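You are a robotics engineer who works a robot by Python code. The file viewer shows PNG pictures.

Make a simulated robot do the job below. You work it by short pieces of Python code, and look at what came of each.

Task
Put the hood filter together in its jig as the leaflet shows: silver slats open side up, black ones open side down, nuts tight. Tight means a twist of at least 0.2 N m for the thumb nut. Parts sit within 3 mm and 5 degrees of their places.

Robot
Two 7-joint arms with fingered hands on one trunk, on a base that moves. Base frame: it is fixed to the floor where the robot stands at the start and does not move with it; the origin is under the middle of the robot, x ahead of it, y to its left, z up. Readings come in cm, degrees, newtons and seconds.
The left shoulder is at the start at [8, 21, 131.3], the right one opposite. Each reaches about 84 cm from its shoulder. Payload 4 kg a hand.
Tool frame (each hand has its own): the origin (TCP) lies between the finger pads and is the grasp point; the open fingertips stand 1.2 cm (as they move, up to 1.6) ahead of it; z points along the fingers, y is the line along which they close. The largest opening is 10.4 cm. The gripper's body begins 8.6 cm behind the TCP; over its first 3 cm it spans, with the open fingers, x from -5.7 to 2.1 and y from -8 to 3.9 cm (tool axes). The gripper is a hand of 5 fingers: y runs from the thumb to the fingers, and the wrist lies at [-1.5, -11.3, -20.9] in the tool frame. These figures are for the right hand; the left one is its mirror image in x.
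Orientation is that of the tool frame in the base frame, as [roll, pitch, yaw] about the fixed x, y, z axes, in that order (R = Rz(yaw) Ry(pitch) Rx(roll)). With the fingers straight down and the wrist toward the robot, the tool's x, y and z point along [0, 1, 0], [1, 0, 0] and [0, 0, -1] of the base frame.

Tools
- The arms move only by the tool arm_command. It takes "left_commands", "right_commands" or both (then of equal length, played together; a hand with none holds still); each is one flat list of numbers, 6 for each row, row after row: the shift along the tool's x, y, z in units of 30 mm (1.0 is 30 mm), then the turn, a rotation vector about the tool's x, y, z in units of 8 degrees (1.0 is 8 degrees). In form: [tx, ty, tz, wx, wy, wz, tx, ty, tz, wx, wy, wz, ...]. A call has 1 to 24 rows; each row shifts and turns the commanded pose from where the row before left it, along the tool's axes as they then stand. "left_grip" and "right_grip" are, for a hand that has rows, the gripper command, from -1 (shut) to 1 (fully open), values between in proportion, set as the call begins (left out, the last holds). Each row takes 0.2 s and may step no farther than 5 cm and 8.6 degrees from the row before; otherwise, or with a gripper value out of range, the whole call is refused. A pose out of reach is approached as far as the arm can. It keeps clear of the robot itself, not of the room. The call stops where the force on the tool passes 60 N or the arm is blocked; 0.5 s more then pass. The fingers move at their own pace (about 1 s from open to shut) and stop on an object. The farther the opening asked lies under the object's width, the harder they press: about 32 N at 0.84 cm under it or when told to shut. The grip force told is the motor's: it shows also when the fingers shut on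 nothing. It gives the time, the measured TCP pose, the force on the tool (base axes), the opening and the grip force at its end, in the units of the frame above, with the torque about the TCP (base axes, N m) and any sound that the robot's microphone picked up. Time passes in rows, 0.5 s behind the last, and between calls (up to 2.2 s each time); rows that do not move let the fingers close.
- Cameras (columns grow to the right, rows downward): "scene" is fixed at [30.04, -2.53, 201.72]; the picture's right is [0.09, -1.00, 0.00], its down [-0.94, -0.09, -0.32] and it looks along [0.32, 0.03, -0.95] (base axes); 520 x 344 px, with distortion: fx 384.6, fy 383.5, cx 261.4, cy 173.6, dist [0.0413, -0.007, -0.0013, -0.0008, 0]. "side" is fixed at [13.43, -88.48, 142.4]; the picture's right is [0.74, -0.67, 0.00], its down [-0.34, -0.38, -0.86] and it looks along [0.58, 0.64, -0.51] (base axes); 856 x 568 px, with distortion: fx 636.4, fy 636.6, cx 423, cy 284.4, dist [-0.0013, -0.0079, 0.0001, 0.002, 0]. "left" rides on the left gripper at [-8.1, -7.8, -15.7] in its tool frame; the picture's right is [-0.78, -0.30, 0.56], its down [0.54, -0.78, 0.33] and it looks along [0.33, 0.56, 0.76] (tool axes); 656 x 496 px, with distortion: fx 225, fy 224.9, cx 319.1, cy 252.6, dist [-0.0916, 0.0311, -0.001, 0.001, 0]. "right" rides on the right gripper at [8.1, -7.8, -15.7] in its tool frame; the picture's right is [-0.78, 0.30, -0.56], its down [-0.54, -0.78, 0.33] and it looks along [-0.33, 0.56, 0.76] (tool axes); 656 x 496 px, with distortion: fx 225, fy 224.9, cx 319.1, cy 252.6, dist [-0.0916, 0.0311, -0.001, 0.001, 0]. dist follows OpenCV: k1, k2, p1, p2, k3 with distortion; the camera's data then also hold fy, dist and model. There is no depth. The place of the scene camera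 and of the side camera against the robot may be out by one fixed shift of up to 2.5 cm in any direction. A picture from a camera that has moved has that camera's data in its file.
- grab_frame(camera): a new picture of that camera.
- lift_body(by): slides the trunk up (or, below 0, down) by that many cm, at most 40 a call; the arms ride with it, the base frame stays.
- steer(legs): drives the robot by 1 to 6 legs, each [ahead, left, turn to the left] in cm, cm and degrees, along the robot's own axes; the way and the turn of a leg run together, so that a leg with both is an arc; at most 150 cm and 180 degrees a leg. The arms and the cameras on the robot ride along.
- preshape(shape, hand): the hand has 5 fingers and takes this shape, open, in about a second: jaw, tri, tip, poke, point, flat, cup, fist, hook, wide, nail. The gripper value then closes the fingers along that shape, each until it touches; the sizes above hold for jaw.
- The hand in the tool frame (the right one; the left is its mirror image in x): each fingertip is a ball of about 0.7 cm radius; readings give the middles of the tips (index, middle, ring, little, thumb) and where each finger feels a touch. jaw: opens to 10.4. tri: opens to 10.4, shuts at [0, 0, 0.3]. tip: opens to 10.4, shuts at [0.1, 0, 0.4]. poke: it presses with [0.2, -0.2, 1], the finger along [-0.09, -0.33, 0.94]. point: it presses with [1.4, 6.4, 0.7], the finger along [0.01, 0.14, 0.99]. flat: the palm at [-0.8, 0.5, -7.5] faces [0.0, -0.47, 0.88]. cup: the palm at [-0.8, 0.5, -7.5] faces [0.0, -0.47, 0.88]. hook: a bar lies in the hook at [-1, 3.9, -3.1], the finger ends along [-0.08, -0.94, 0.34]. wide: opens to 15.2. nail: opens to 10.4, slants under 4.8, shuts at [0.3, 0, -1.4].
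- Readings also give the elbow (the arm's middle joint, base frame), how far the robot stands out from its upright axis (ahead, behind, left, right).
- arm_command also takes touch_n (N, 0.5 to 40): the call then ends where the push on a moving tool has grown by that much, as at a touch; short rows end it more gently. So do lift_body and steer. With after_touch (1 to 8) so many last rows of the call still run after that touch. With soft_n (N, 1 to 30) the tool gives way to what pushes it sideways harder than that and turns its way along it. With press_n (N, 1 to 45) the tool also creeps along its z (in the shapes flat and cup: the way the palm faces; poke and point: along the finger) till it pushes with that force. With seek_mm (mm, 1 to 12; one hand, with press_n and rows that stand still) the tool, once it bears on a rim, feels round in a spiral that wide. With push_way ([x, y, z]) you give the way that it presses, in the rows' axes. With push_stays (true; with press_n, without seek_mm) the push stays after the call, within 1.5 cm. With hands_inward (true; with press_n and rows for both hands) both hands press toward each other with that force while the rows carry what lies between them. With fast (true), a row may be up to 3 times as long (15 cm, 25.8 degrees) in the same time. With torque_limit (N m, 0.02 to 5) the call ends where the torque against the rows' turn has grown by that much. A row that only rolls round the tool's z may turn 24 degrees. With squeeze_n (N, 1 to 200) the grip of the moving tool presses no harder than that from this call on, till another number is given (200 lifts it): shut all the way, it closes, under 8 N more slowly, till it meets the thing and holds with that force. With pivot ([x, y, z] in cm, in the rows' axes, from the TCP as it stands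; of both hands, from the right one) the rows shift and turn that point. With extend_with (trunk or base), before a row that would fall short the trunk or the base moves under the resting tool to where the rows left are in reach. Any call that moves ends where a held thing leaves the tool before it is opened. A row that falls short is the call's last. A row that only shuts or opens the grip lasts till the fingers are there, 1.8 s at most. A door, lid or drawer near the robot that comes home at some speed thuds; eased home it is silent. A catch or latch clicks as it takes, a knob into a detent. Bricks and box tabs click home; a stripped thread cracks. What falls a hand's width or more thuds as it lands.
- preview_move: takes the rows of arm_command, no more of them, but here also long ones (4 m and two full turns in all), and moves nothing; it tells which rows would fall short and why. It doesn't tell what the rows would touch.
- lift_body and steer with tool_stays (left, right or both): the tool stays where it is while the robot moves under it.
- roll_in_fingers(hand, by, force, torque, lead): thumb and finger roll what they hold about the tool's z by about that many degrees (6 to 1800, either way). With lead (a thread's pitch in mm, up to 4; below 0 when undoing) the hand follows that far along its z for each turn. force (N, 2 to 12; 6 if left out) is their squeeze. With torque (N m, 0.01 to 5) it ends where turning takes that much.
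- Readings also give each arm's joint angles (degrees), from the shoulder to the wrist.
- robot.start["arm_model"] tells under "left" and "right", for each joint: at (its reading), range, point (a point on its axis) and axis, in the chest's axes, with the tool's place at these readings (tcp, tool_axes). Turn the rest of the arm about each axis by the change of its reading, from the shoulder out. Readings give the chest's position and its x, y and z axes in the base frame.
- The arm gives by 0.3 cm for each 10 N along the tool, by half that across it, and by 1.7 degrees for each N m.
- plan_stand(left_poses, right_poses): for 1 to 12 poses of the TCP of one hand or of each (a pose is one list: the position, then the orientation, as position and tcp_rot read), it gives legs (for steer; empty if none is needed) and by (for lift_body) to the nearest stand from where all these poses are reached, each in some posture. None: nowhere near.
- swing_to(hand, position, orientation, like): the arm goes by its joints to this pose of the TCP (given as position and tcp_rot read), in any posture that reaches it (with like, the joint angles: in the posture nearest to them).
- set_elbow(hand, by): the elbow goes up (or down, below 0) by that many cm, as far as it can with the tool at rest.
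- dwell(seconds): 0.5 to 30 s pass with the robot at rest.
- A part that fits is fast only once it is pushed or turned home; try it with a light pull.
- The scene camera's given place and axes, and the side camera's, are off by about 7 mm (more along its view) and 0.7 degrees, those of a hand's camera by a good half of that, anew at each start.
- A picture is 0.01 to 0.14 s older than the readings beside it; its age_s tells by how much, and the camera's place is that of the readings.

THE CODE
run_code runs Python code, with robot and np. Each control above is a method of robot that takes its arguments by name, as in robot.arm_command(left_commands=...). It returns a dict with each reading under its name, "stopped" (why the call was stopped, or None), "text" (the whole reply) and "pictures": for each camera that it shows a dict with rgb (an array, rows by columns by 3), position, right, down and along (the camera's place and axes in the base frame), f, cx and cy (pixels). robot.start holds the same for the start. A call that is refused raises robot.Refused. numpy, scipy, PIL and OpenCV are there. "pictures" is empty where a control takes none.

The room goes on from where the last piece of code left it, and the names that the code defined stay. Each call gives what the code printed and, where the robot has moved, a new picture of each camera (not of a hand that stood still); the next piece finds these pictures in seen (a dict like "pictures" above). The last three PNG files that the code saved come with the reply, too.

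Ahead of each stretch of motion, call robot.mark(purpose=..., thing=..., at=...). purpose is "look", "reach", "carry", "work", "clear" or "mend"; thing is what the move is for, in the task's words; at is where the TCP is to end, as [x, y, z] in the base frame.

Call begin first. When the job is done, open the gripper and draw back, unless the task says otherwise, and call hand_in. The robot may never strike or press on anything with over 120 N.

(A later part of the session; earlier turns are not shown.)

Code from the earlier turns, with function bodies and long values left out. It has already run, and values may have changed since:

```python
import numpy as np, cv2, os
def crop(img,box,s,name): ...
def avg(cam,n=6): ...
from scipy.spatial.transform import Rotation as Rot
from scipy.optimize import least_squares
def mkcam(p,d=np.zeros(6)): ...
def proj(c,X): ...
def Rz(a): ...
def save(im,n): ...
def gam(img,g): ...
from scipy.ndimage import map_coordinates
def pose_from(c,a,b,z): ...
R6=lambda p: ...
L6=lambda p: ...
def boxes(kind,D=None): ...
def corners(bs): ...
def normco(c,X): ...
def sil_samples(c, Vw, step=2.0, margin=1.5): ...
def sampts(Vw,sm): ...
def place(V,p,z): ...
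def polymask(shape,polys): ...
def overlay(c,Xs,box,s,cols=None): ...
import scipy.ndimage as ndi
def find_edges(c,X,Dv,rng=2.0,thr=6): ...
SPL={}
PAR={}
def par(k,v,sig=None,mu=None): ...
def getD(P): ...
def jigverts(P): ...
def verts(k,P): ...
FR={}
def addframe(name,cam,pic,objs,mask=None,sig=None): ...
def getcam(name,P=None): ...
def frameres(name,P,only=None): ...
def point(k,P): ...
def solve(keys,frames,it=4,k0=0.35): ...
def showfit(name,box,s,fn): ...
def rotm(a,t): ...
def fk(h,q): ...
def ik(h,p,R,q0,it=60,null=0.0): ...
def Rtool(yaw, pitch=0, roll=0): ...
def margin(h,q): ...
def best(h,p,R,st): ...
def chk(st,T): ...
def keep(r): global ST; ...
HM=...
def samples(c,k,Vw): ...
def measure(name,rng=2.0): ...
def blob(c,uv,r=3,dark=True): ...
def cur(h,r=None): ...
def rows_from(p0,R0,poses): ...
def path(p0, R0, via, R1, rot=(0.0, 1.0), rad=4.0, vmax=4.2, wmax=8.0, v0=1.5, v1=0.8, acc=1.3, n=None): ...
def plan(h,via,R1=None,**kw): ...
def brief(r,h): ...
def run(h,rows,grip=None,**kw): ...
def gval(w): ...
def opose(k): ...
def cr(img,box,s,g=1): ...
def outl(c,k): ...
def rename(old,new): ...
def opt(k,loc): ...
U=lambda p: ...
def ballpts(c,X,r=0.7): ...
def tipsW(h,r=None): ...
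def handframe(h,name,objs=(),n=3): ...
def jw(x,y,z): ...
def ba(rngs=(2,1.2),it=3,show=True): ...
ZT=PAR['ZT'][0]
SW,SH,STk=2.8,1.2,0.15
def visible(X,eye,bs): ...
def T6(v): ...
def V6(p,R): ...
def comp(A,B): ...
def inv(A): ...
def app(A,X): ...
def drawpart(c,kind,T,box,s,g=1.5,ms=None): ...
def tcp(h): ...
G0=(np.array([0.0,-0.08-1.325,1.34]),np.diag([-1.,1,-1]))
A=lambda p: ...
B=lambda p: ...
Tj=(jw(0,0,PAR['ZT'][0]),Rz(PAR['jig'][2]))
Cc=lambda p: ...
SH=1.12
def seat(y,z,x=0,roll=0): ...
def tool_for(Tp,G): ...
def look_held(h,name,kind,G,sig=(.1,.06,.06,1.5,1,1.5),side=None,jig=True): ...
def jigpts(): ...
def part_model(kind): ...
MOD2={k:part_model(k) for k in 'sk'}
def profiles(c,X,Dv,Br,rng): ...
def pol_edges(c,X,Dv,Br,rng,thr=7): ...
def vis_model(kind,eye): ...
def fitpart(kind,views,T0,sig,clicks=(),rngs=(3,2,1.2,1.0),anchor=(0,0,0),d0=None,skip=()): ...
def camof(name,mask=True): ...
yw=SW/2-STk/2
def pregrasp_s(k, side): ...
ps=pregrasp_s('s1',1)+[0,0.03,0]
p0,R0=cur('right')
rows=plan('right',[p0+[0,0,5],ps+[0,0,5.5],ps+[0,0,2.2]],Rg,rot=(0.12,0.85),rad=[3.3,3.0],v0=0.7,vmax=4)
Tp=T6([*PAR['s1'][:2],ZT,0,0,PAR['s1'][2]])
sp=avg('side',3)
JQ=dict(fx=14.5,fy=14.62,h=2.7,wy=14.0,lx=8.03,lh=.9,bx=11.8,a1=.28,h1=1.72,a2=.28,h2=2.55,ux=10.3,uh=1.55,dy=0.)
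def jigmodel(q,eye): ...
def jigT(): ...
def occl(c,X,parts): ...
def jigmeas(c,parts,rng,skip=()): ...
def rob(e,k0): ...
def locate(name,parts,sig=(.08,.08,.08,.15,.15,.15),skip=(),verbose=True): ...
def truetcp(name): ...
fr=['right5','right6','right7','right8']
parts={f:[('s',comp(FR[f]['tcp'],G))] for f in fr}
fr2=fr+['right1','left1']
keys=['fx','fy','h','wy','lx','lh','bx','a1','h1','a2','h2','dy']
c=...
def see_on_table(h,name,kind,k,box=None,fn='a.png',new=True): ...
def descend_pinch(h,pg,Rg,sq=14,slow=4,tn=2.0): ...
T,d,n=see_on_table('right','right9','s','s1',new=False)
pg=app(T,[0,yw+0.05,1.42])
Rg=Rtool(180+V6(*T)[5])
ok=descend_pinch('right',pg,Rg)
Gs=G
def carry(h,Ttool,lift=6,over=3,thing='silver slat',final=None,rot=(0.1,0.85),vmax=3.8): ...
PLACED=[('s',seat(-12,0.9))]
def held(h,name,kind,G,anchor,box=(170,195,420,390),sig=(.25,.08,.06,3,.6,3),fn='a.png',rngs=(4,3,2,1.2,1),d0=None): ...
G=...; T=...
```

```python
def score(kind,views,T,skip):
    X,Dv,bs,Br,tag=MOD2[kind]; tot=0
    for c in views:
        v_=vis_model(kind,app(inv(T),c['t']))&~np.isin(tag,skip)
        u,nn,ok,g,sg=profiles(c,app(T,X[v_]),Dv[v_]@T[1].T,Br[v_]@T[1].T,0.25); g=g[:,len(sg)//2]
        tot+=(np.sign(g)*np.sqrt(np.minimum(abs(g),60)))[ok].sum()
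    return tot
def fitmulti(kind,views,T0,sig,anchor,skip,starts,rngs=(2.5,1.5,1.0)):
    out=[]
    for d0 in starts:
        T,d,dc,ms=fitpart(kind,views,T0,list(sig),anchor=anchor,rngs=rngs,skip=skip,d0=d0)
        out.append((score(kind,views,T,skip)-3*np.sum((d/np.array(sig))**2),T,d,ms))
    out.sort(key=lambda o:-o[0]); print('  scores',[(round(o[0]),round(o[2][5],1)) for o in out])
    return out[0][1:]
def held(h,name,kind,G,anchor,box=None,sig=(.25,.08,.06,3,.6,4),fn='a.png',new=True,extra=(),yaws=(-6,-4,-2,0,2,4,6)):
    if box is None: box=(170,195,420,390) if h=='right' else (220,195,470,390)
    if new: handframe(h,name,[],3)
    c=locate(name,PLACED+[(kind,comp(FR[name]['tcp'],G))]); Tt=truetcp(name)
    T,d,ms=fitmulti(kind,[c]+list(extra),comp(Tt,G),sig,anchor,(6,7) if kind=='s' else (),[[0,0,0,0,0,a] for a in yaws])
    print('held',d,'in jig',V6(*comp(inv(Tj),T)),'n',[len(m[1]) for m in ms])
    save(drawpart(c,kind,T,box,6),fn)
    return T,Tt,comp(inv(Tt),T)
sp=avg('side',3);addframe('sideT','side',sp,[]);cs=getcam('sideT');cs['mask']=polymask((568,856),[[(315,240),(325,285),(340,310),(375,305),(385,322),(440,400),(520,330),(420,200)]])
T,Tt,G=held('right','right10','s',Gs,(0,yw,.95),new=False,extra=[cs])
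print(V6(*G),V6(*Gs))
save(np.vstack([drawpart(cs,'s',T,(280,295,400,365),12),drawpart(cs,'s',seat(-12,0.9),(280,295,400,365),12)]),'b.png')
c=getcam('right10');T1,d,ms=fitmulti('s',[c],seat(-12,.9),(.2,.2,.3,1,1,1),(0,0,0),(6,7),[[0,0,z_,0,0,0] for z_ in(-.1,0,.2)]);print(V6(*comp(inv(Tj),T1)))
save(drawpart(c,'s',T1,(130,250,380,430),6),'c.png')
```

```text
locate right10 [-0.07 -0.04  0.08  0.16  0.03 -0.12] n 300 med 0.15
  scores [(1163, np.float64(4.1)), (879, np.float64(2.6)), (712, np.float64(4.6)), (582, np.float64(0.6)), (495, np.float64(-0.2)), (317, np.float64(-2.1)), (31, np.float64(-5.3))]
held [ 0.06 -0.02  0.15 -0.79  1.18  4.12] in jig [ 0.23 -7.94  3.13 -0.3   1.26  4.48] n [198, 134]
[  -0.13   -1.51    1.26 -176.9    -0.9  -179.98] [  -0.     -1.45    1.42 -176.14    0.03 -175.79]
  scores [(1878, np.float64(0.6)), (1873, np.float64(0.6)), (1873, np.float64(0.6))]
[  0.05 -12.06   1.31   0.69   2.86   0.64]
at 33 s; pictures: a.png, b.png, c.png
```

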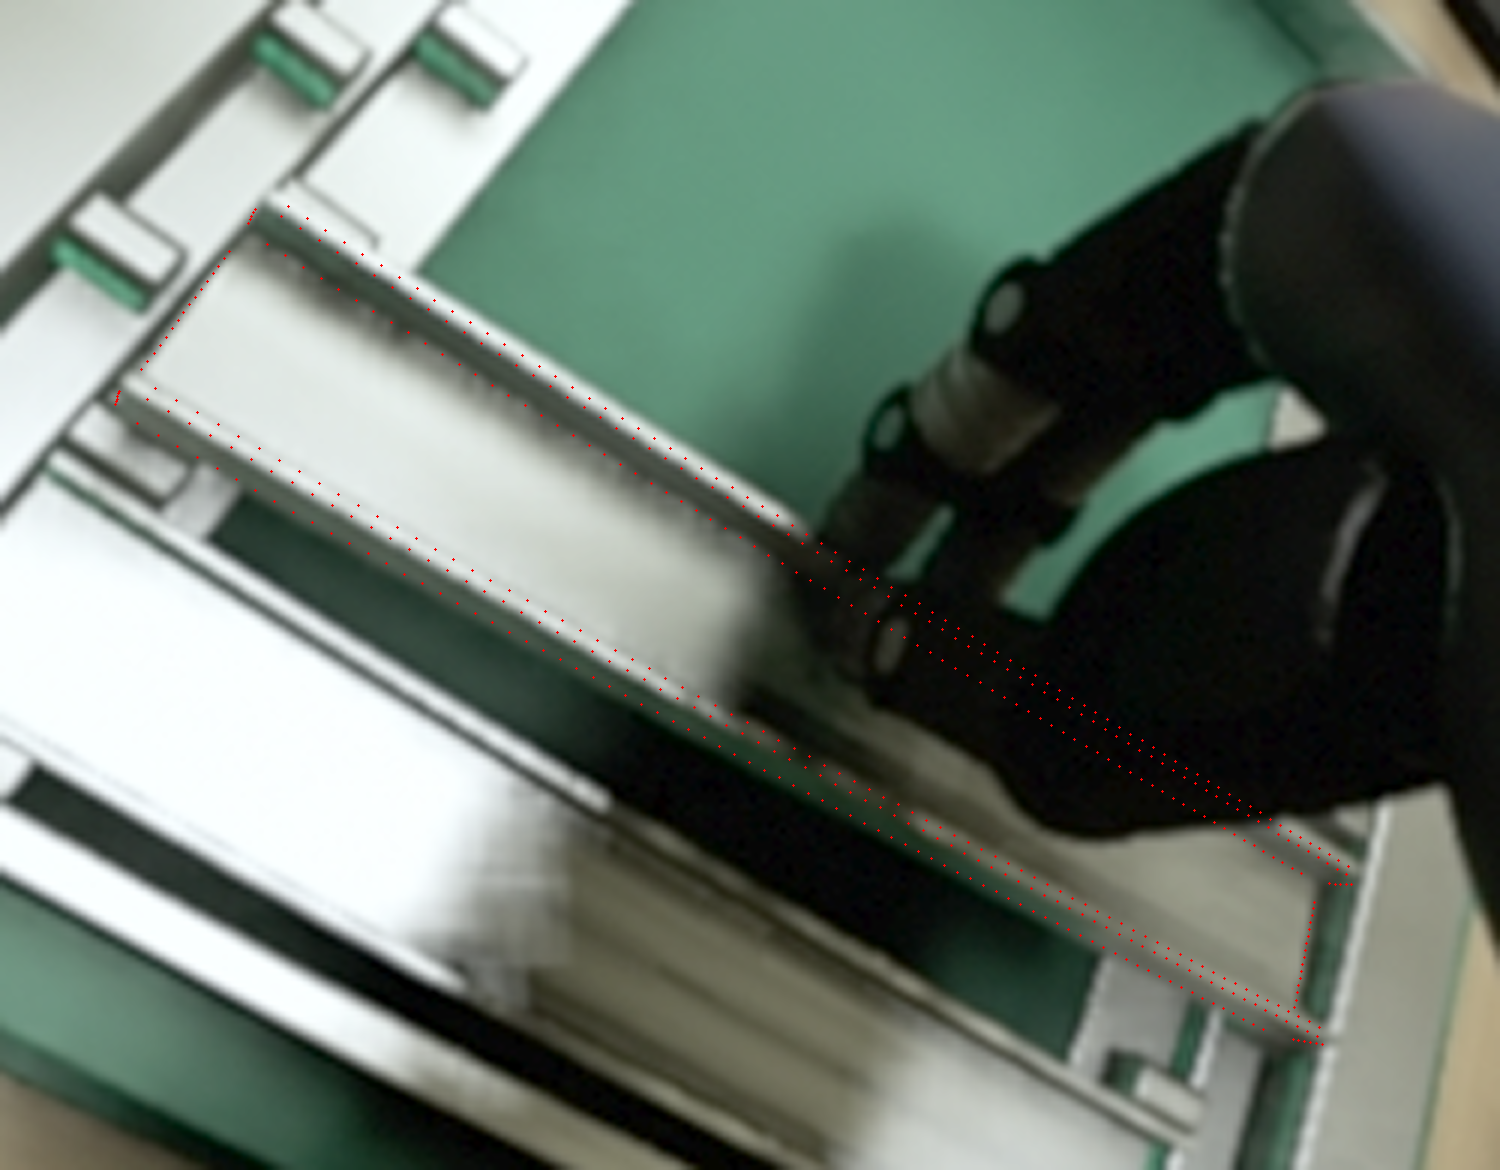

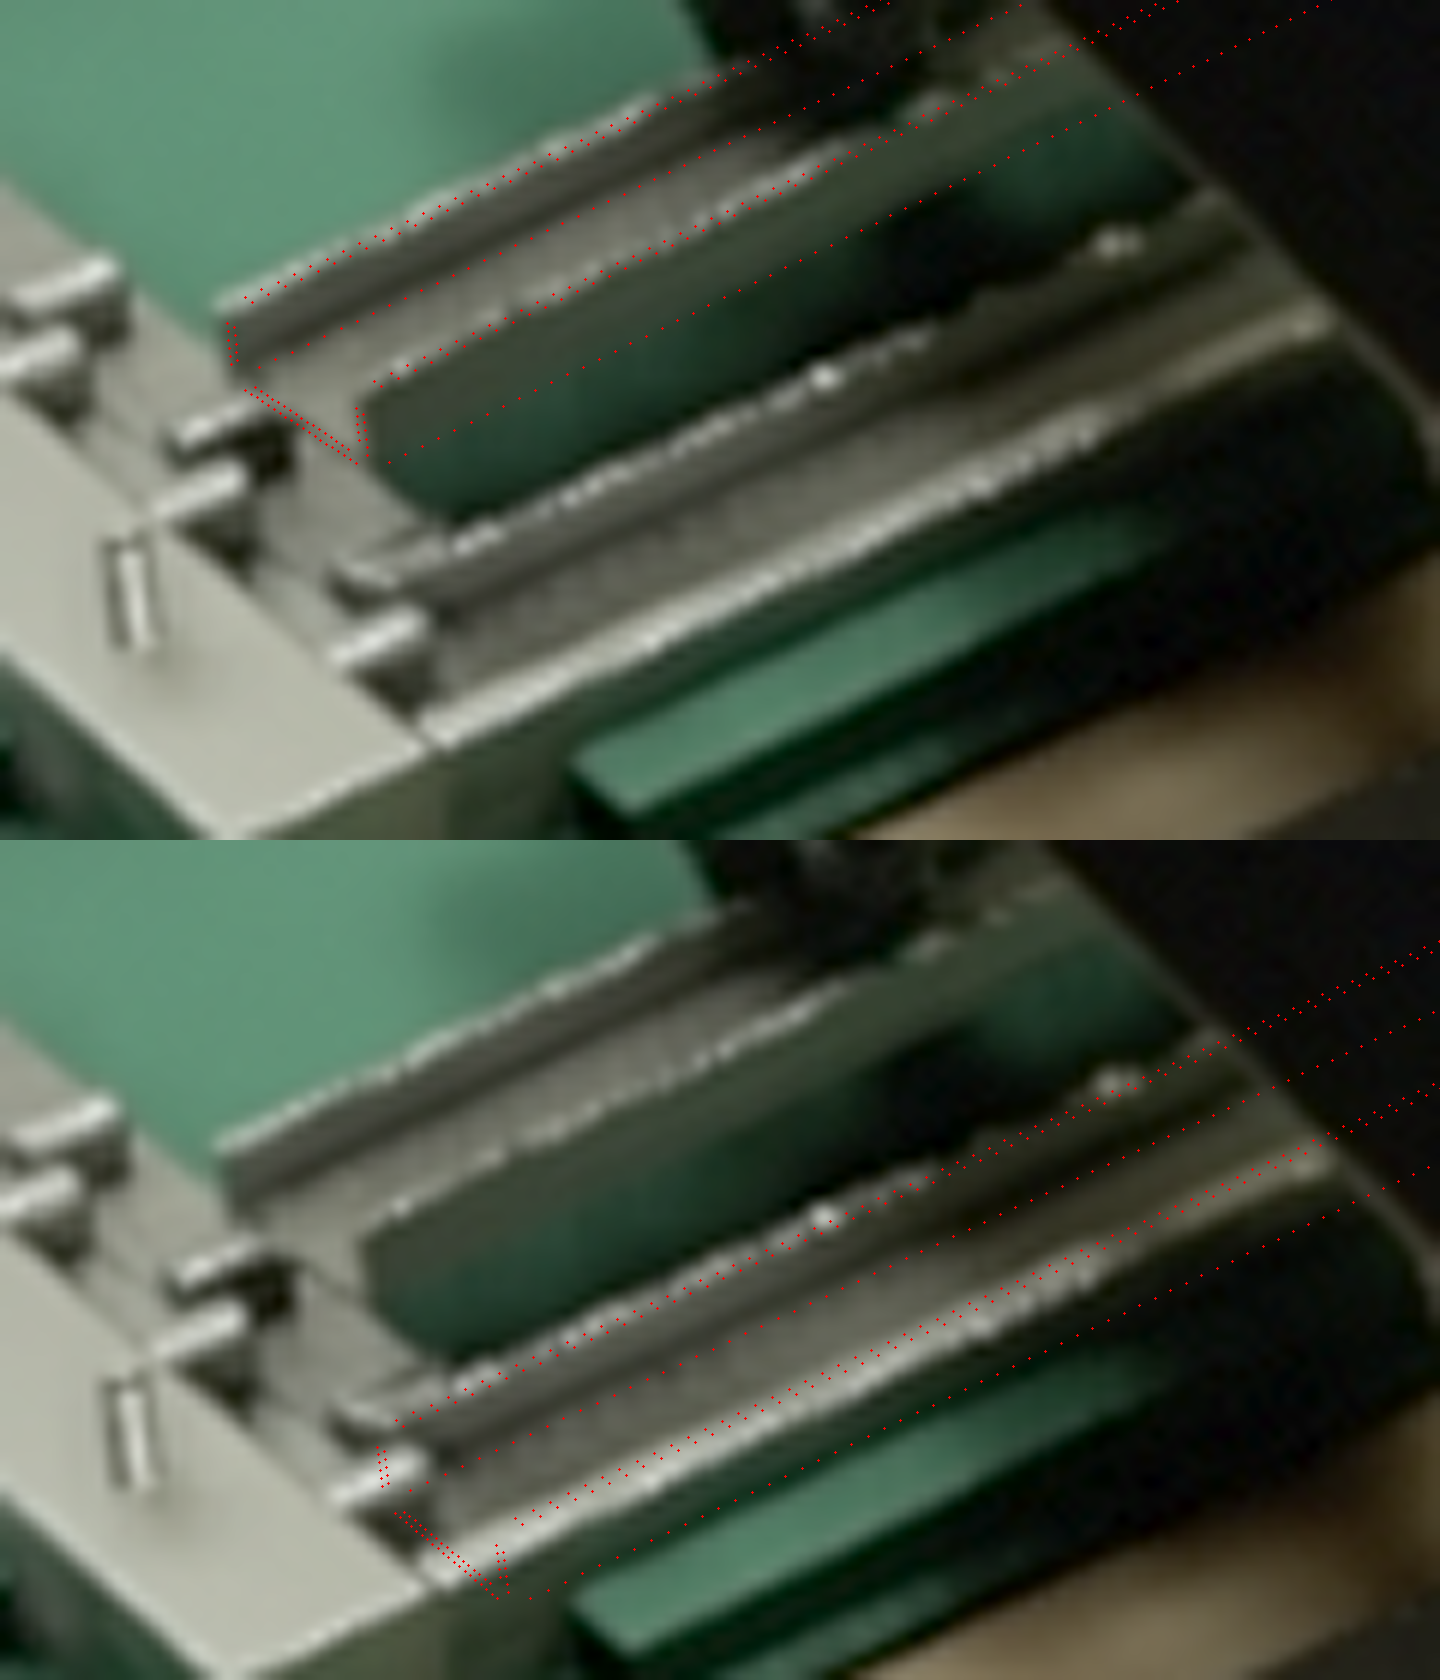

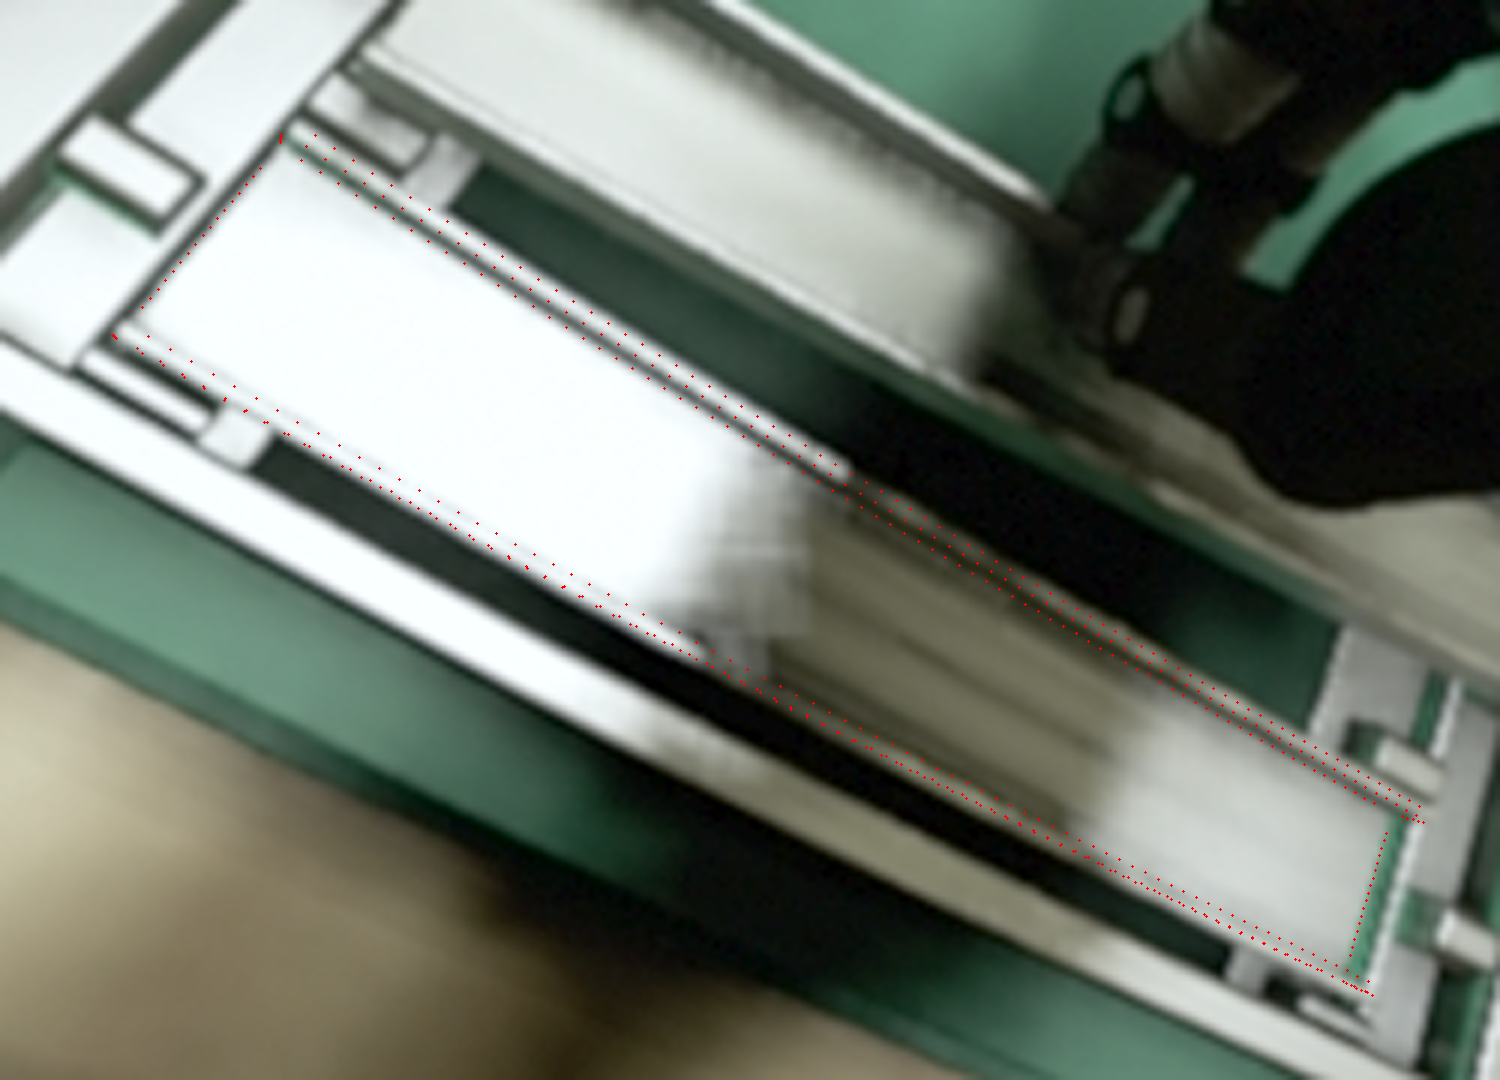

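```python
SH=1.2;MOD2={k:part_model(k) for k in 'sk'}
def pm0(kind):
    X,Dv,bs,Br,tag=MOD2[kind]; return X,Dv,bs
MOD={k:pm0(k) for k in 'sk'}
def bright(c,u,nn):
    sp_=SPL[('g',id(c['rgb']))][1]
    f=lambda o:map_coordinates(sp_,[u[:,1]+o*nn[:,1],u[:,0]+o*nn[:,0]],order=3,prefilter=False,mode='nearest')
    return np.clip((f(1.0)-f(-1.2))/150,0,1.5)
def fitpart(kind,views,T0,sig,clicks=(),rngs=(3,2,1.2,1.0),anchor=(0,0,0),d0=None,skip=()):
    X,Dv,bs,Br,tag=MOD2[kind]; an=np.array(anchor,float); nv=len(views)
    def TT(d):
        R=Rot.from_rotvec(np.radians(d[3:6])).as_matrix(); return comp(T0,(d[:3]+an-R@an,R))
    def rs(d,ms,wc,k0):
        T=TT(d); r=[d[:6]/np.array(sig)*0.5,(d[6::2]-.1)/.2*.5,(d[7::2]-.2)/.2*.5]
        for c,x,u in clicks: r.append((proj(c,app(T,x))-u)*wc)
        for i,(c,x,u,nn,tg,br) in enumerate(ms):
            e=((proj(c,app(T,x))-u)*nn).sum(1)-d[6+2*i]-d[7+2*i]*br; r.append(rob(e,k0)*np.where(tg==10,0.7,0.4))
        return np.concatenate(r)
    d=np.r_[np.zeros(6) if d0 is None else np.array(d0,float),[.1,.2]*nv]
    if clicks: d=least_squares(rs,d,args=([],1.,1)).x
    dc=d.copy(); ms=[]
    for rng in rngs:
        T=TT(d); ms=[]
        for c in views:
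            v_=vis_model(kind,app(inv(T),c['t']))&~np.isin(tag,skip); u,nn,ok=pol_edges(c,app(T,X[v_]),Dv[v_]@T[1].T,Br[v_]@T[1].T,rng); ms.append((c,X[v_][ok],u[ok],nn[ok],tag[v_][ok],bright(c,u[ok],nn[ok])))
        d=least_squares(rs,d,args=(ms,0.7,0.35*rng)).x
    global BIAS; BIAS=d[6:]
    return TT(d),d[:6],dc[:6],ms
c=getcam('right10')
for sg in[(.2,.2,.3,1,1,1),(.2,.2,.03,1,.1,1)]:
    T1,d,ms=fitmulti('s',[c],seat(-12,.9),sg,(0,0,0),(6,7),[[0,0,0,0,0,0]]);print(V6(*comp(inv(Tj),T1)),BIAS)
Gs=(np.array([-0.05,-1.43,1.42]),G0[1]@Rot.from_euler('x',3.5,degrees=True).as_matrix())
for ex_ in([],[cs]):
    T,Tt,G=held('right','right10','s',Gs,(0,yw,.95),new=False,extra=ex_,yaws=(-2,0,2),sig=(.25,.08,.05,2,.4,4));print(BIAS,V6(*G))
save(drawpart(cs,'s',T,(280,295,400,365),12),'b.png')
```

```text
scores [(1699, np.float64(0.6))]
[  0.05 -12.05   1.21   0.01   2.47   0.61] [0.07 0.24]
  scores [(1258, np.float64(0.1))]
[ -0.03 -11.99   0.88  -0.82   0.03   0.15] [0.11 0.18]
locate right10 [-0.07 -0.04  0.08  0.16  0.03 -0.12] n 301 med 0.15
  scores [(934, np.float64(-0.3)), (741, np.float64(-0.7)), (354, np.float64(0.8))]
held [ 0.08 -0.02  0.02  1.15  0.01 -0.28] in jig [ 0.21 -7.87  2.96  1.25  0.37  4.27] n [197]
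[0.09 0.17] [  -0.12   -1.43    1.43 -175.35   -0.03 -179.72]
locate right10 [-0.07 -0.04  0.08  0.16  0.03 -0.12] n 301 med 0.15
  scores [(1432, np.float64(-0.0)), (1350, np.float64(-0.4)), (1168, np.float64(-0.5))]
held [ 0.12 -0.05  0.11 -0.51  0.91 -0.03] in jig [ 0.24 -7.92  3.09 -0.4   1.27  4.52] n [181, 143]
[0.07 0.26 0.15 0.2 ] [  -0.15   -1.49    1.3  -177.01   -0.91  179.98]
at 33 s; pictures: a.png, b.png
```

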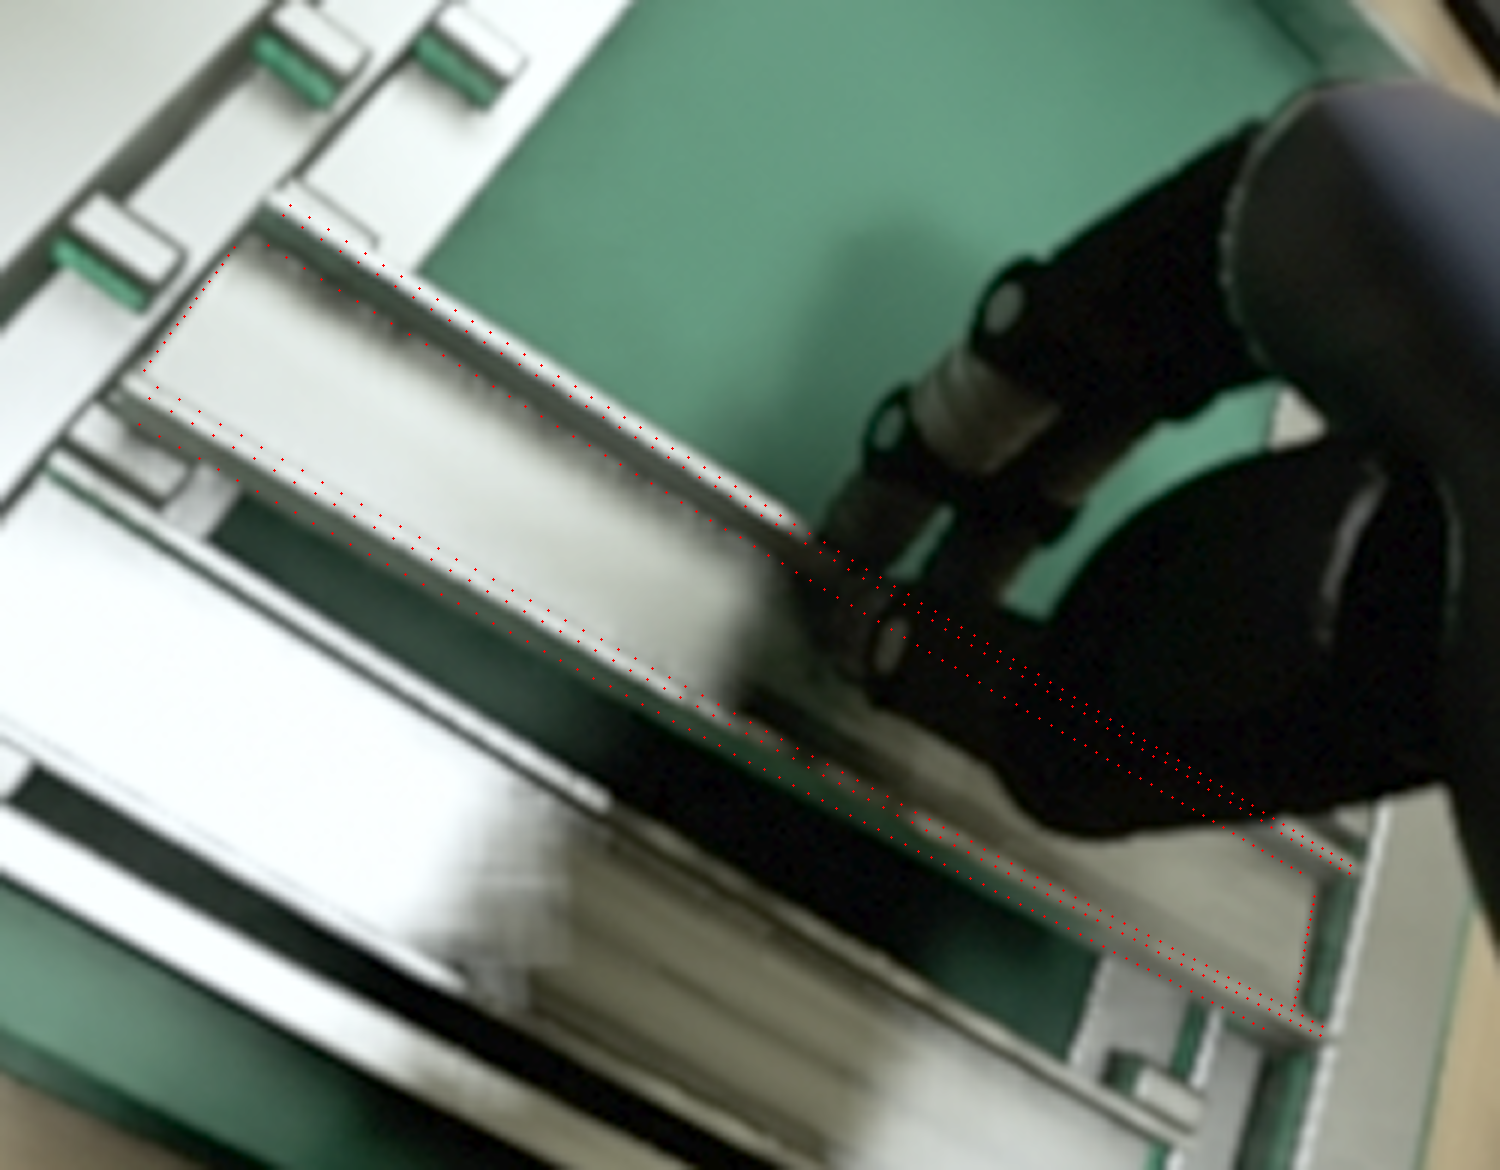

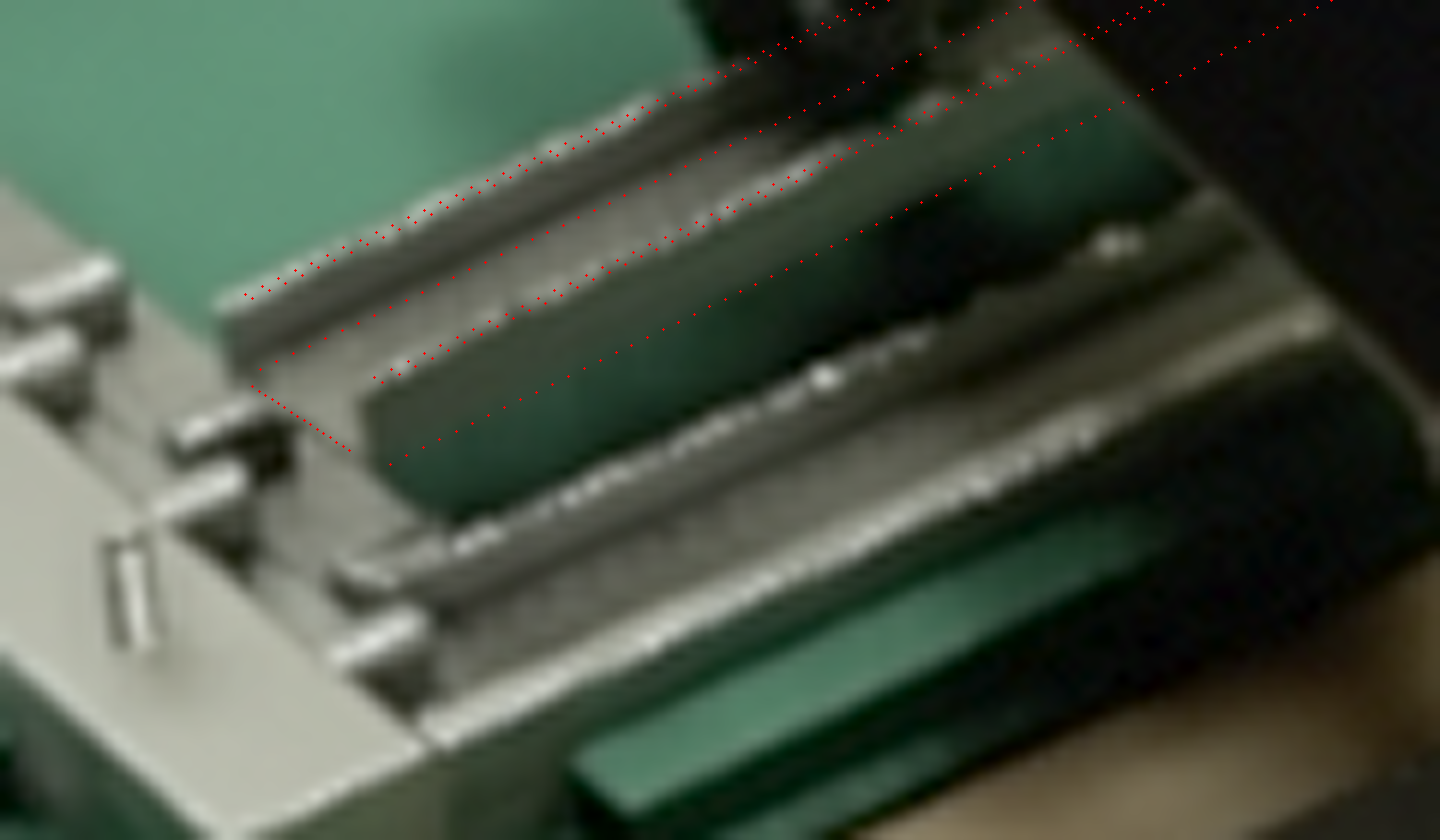

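```python
def blendT(A,B,f=.5):
    return A[0]*(1-f)+B[0]*f, A[1]@Rot.from_rotvec(Rot.from_matrix(A[1].T@B[1]).as_rotvec()*f).as_matrix()
def lower(h,T,Tt,y,zs,x=0,roll=0,tn=4.0,zalign=2.05,extra=0.2):
    # T: the part as measured, Tt: the tool as located; rows are relative, so reading noise drops out
    G=comp(inv(Tt),T); z0=V6(*comp(inv(Tj),T))[2]
    A=tool_for(seat(y,zalign,x,roll),G); n=max(2,int(np.ceil(max((z0-zalign)/0.35,np.degrees(np.linalg.norm(Rot.from_matrix(Tt[1].T@A[1]).as_rotvec()))/1.8))))
    poses=[]
    for i in range(1,n+1):
        f=min(1,i/(n-0.8)); p,R=blendT(Tt,A,f); p[2]=Tt[0][2]+(A[0][2]-Tt[0][2])*i/n; poses.append((p,R))
    z=zalign
    while z>zs-extra+1e-6:
        z-=float(np.clip((z-zs)*0.35,0.09,0.3)); poses.append((A[0]+[0,0,z-zalign],A[1]))
    return run(h,rows_from(Tt[0],Tt[1],poses),touch_n=tn)
Ta,_,_=held('right','right10','s',Gs,(0,yw,.95),new=False,yaws=(0,),sig=(.25,.08,.05,2,.4,4))
Tm=blendT(Ta,T);print(V6(*comp(inv(Tj),Tm)))
r=lower('right',Tm,Tt,-8,0.9)
G=comp(inv(Tt),Tm)
T,Tt,G2=held('right','right11','s',G,(0,yw,.95),yaws=(0,),sig=(.15,.08,.05,1.5,.3,1))
```

```text
locate right10 [-0.07 -0.04  0.08  0.16  0.03 -0.12] n 301 med 0.15
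  scores [(934, np.float64(-0.3))]
held [ 0.08 -0.02  0.02  1.15  0.01 -0.28] in jig [ 0.21 -7.87  2.96  1.25  0.37  4.27] n [197]
[ 0.23 -7.9   3.02  0.42  0.82  4.4 ]
t 36.3 right [ 61.87 -16.17  87.4 ] [-176.0, 0.7, 178.1] F [0.2, -0.5, -0.6] T [-0.01, 0.01, 0.01] w 0.0 gf 14.3 stop: stopped in row 12 (right hand): the force on the tool changed by as much as was asked; the commanded pose now lies on the row's line, as far along as the tool got
  tips [[0.8, 0.53, 0.46], [-0.83, 0.57, 0.29], [-2.57, -0.41, -6.64], [-3.66, -0.52, -7.1], [-0.11, -0.6, 0.23]] q [26.4, 32.8, -83.5, 89.0, 49.7, -64.1, -34.0] elbow [47.85, -52.36, 105.58] chest [26.34, -22.09, 131.34]
   ["right joints allow a turn about the tool's z of: [140.0, -150.0]", "stopped in row 12 (right hand): the force on the tool changed by as much as was asked; the commanded pose now lies on the row's line, as far along as the tool got", 'right_touch: [[0.8, 0.05, 0.31], [-0.91, 0.1, 0.31], -, -, [-0.08, -0.09, 0.3]]']
locate right11 [ 0.04 -0.09  0.01  0.01  0.06 -0.05] n 316 med 0.16
  scores [(1205, np.float64(0.2))]
held [-0.06 -0.17  0.1  -0.94 -0.44  0.24] in jig [ 0.   -8.16  1.32 -1.1  -0.76 -0.2 ] n [219]
at 36 s; pictures: scene, right, side, a.png
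```

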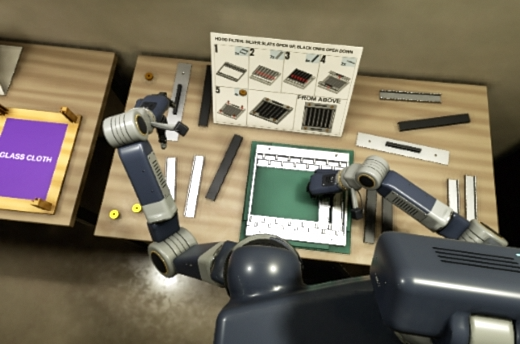

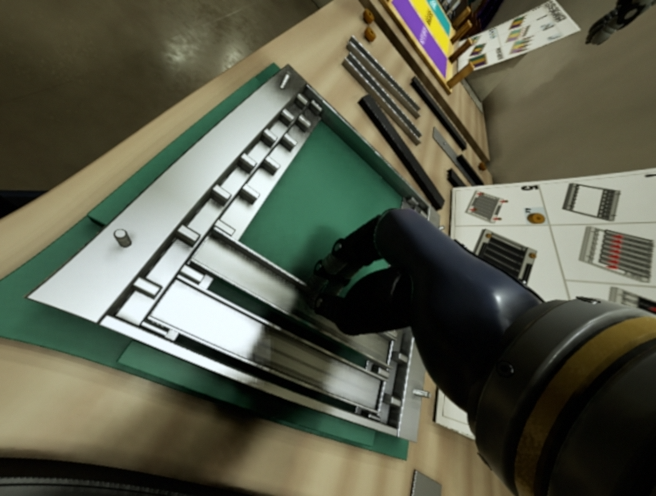

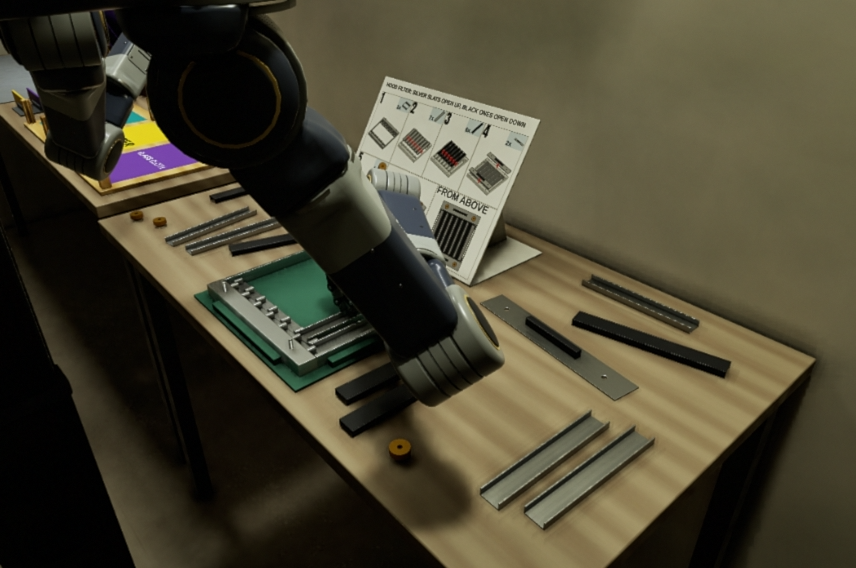

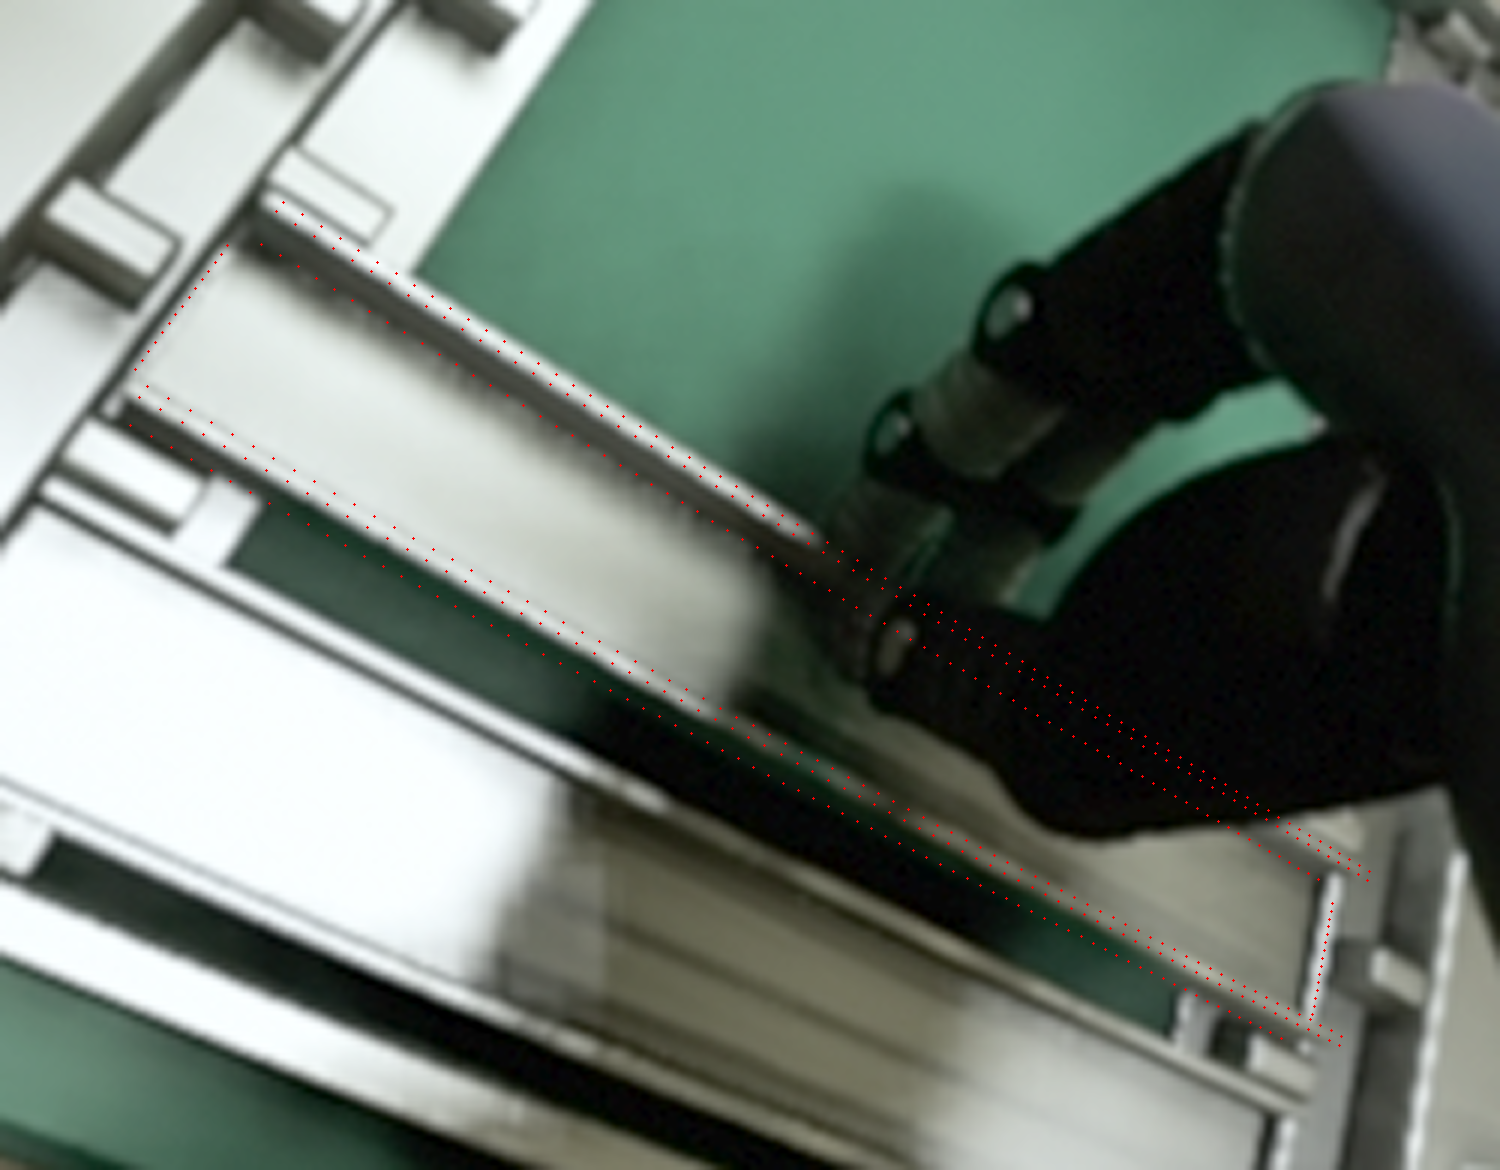

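```python
def release_and_reach(h,pre,Rg,thing0,thing1,grip,final,lift=5,over=3.3,grip2=None,rot=(0.12,0.85)):
    p0,R0=cur(h)
    robot.mark(purpose='clear',thing=thing0,at=[float(x) for x in p0+[0,0,lift]])
    run(h,[0]*6,grip)
    robot.mark(purpose='reach',thing=thing1,at=[float(x) for x in final])
    return run(h,plan(h,[p0+[0,0,lift],pre+[0,0,over],pre],Rg,rot=rot,rad=[lift*.66,over*.9],v0=0.7,vmax=4),grip2)
def brief(r,h):
    print('t',r['t'],h,np.round(r[h+'_position'],2),r[h+'_tcp_rot'],'F',r[h+'_wrist_force'],'w',r[h+'_grip_width'],'gf',r[h+'_gripper_force'],'q',np.round(r[h+'_joint angles']).astype(int),'| stop:',(r['stopped'] or '')[:110])
    ex=[l for l in r['text'].split('\n') if not (l.startswith(('left_','right_','t:','trunk','robot x','stands','chest','stopped','right joints','left joints')))]+[l for l in r['text'].split('\n') if l.startswith(h) and ('touch' in l or 'mean' in l)]
    if ex: print('     ',ex)
PLACED.append(('s',seat(-8,0.9)))
def next_silver_R(k,slot,nm):
    global T,Tt,G
    ps=pregrasp_s(k,1)
    release_and_reach('right',ps+[0,0,2.0],Rtool(180+PAR[k][2]),'silver slat','silver slat',gval(1.1),ps)
    T,d,n=see_on_table('right',nm+'a','s',k,(150,205,420,400),'b.png')
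    if n<120 or abs(d[:2]).max()>0.4: print('CHECK'); return
    pg=app(T,[0,yw+0.03,1.43]);Rg=Rtool(180+V6(*T)[5])
    if not descend_pinch('right',pg,Rg): return
    carry('right',tool_for(seat(slot,2.9),Gs),final=tool_for(seat(slot,0.9),Gs)[0])
    T,Tt,G=held('right',nm+'b','s',Gs,(0,yw,.95),sig=(.25,.08,.04,2,.3,4),yaws=(-5,-3,-1,1,3))
    print(ST['right_fingertips'])
next_silver_R('s2',-4,'r12')
```

```text
t 37.6 right [ 61.88 -16.17  87.41] [-176.0, 0.7, 178.1] F [0.2, 0.0, -0.3] w 1.2 gf 0.0 q [ 26  33 -84  89  50 -64 -34] | stop: 
      ['right_mean force: [0.09, 0.0, -0.28]']
t 41.0 right [ 60.98 -55.73  88.24] [-179.7, 0.1, 177.8] F [0.0, 0.6, -0.6] w 1.3 gf 0.1 q [ 91  46 -89  82  83 -89 -97] | stop: 
seen s2 [ 0.08  0.21  0.    0.    0.   -0.46] [ 60.98 -56.5   85.     0.     0.    -2.96] n 155
t 43.0 right [ 61.   -54.98  86.56] [179.7, -0.1, 176.8] F [-0.2, 0.1, -0.3] w 1.3 gf 0.0 q [ 91  44 -90  80  81 -87 -98] | stop: 
t 44.8 right [ 61.01 -54.91  86.55] [179.7, -0.1, 176.8] F [0.6, 0.0, 0.1] w 0.19 gf 14.0 q [ 91  44 -90  80  81 -87 -97] | stop: 
      ['right_mean force: [-0.18, -0.18, -0.09]', 'right_touch: [[0.83, 0.05, 0.35], [-0.94, 0.05, 0.35], -, -, [-0.04, -0.05, 0.23]]']
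t 49.1 right [ 62.2  -12.18  89.15] [-176.7, -0.1, 178.2] F [-0.4, 0.2, -0.8] w 0.03 gf 14.3 q [ 15  37 -77  86  51 -64 -28] | stop: 
      ['right_touch: [[0.9, 0.12, 0.31], [-0.81, 0.12, 0.28], -, -, [-0.02, -0.06, 0.3]]']
locate r12b [ 0.01  0.08  0.18  0.07  0.18 -0.  ] n 299 med 0.2
  scores [(886, np.float64(-0.2)), (883, np.float64(-0.2)), (615, np.float64(-1.5)), (269, np.float64(-3.5)), (213, np.float64(3.5))]
held [-0.24  0.01 -0.    0.73  0.12 -0.17] in jig [ 0.06 -3.93  2.67  1.08  0.09 -0.39] n [187]
[[0.88, 0.58, 0.34], [-0.77, 0.55, 0.32], [-2.42, -0.47, -6.63], [-3.74, -0.55, -7.03], [-0.07, -0.58, 0.24]]
at 49 s; pictures: scene, right, side, b.png, a.png
```

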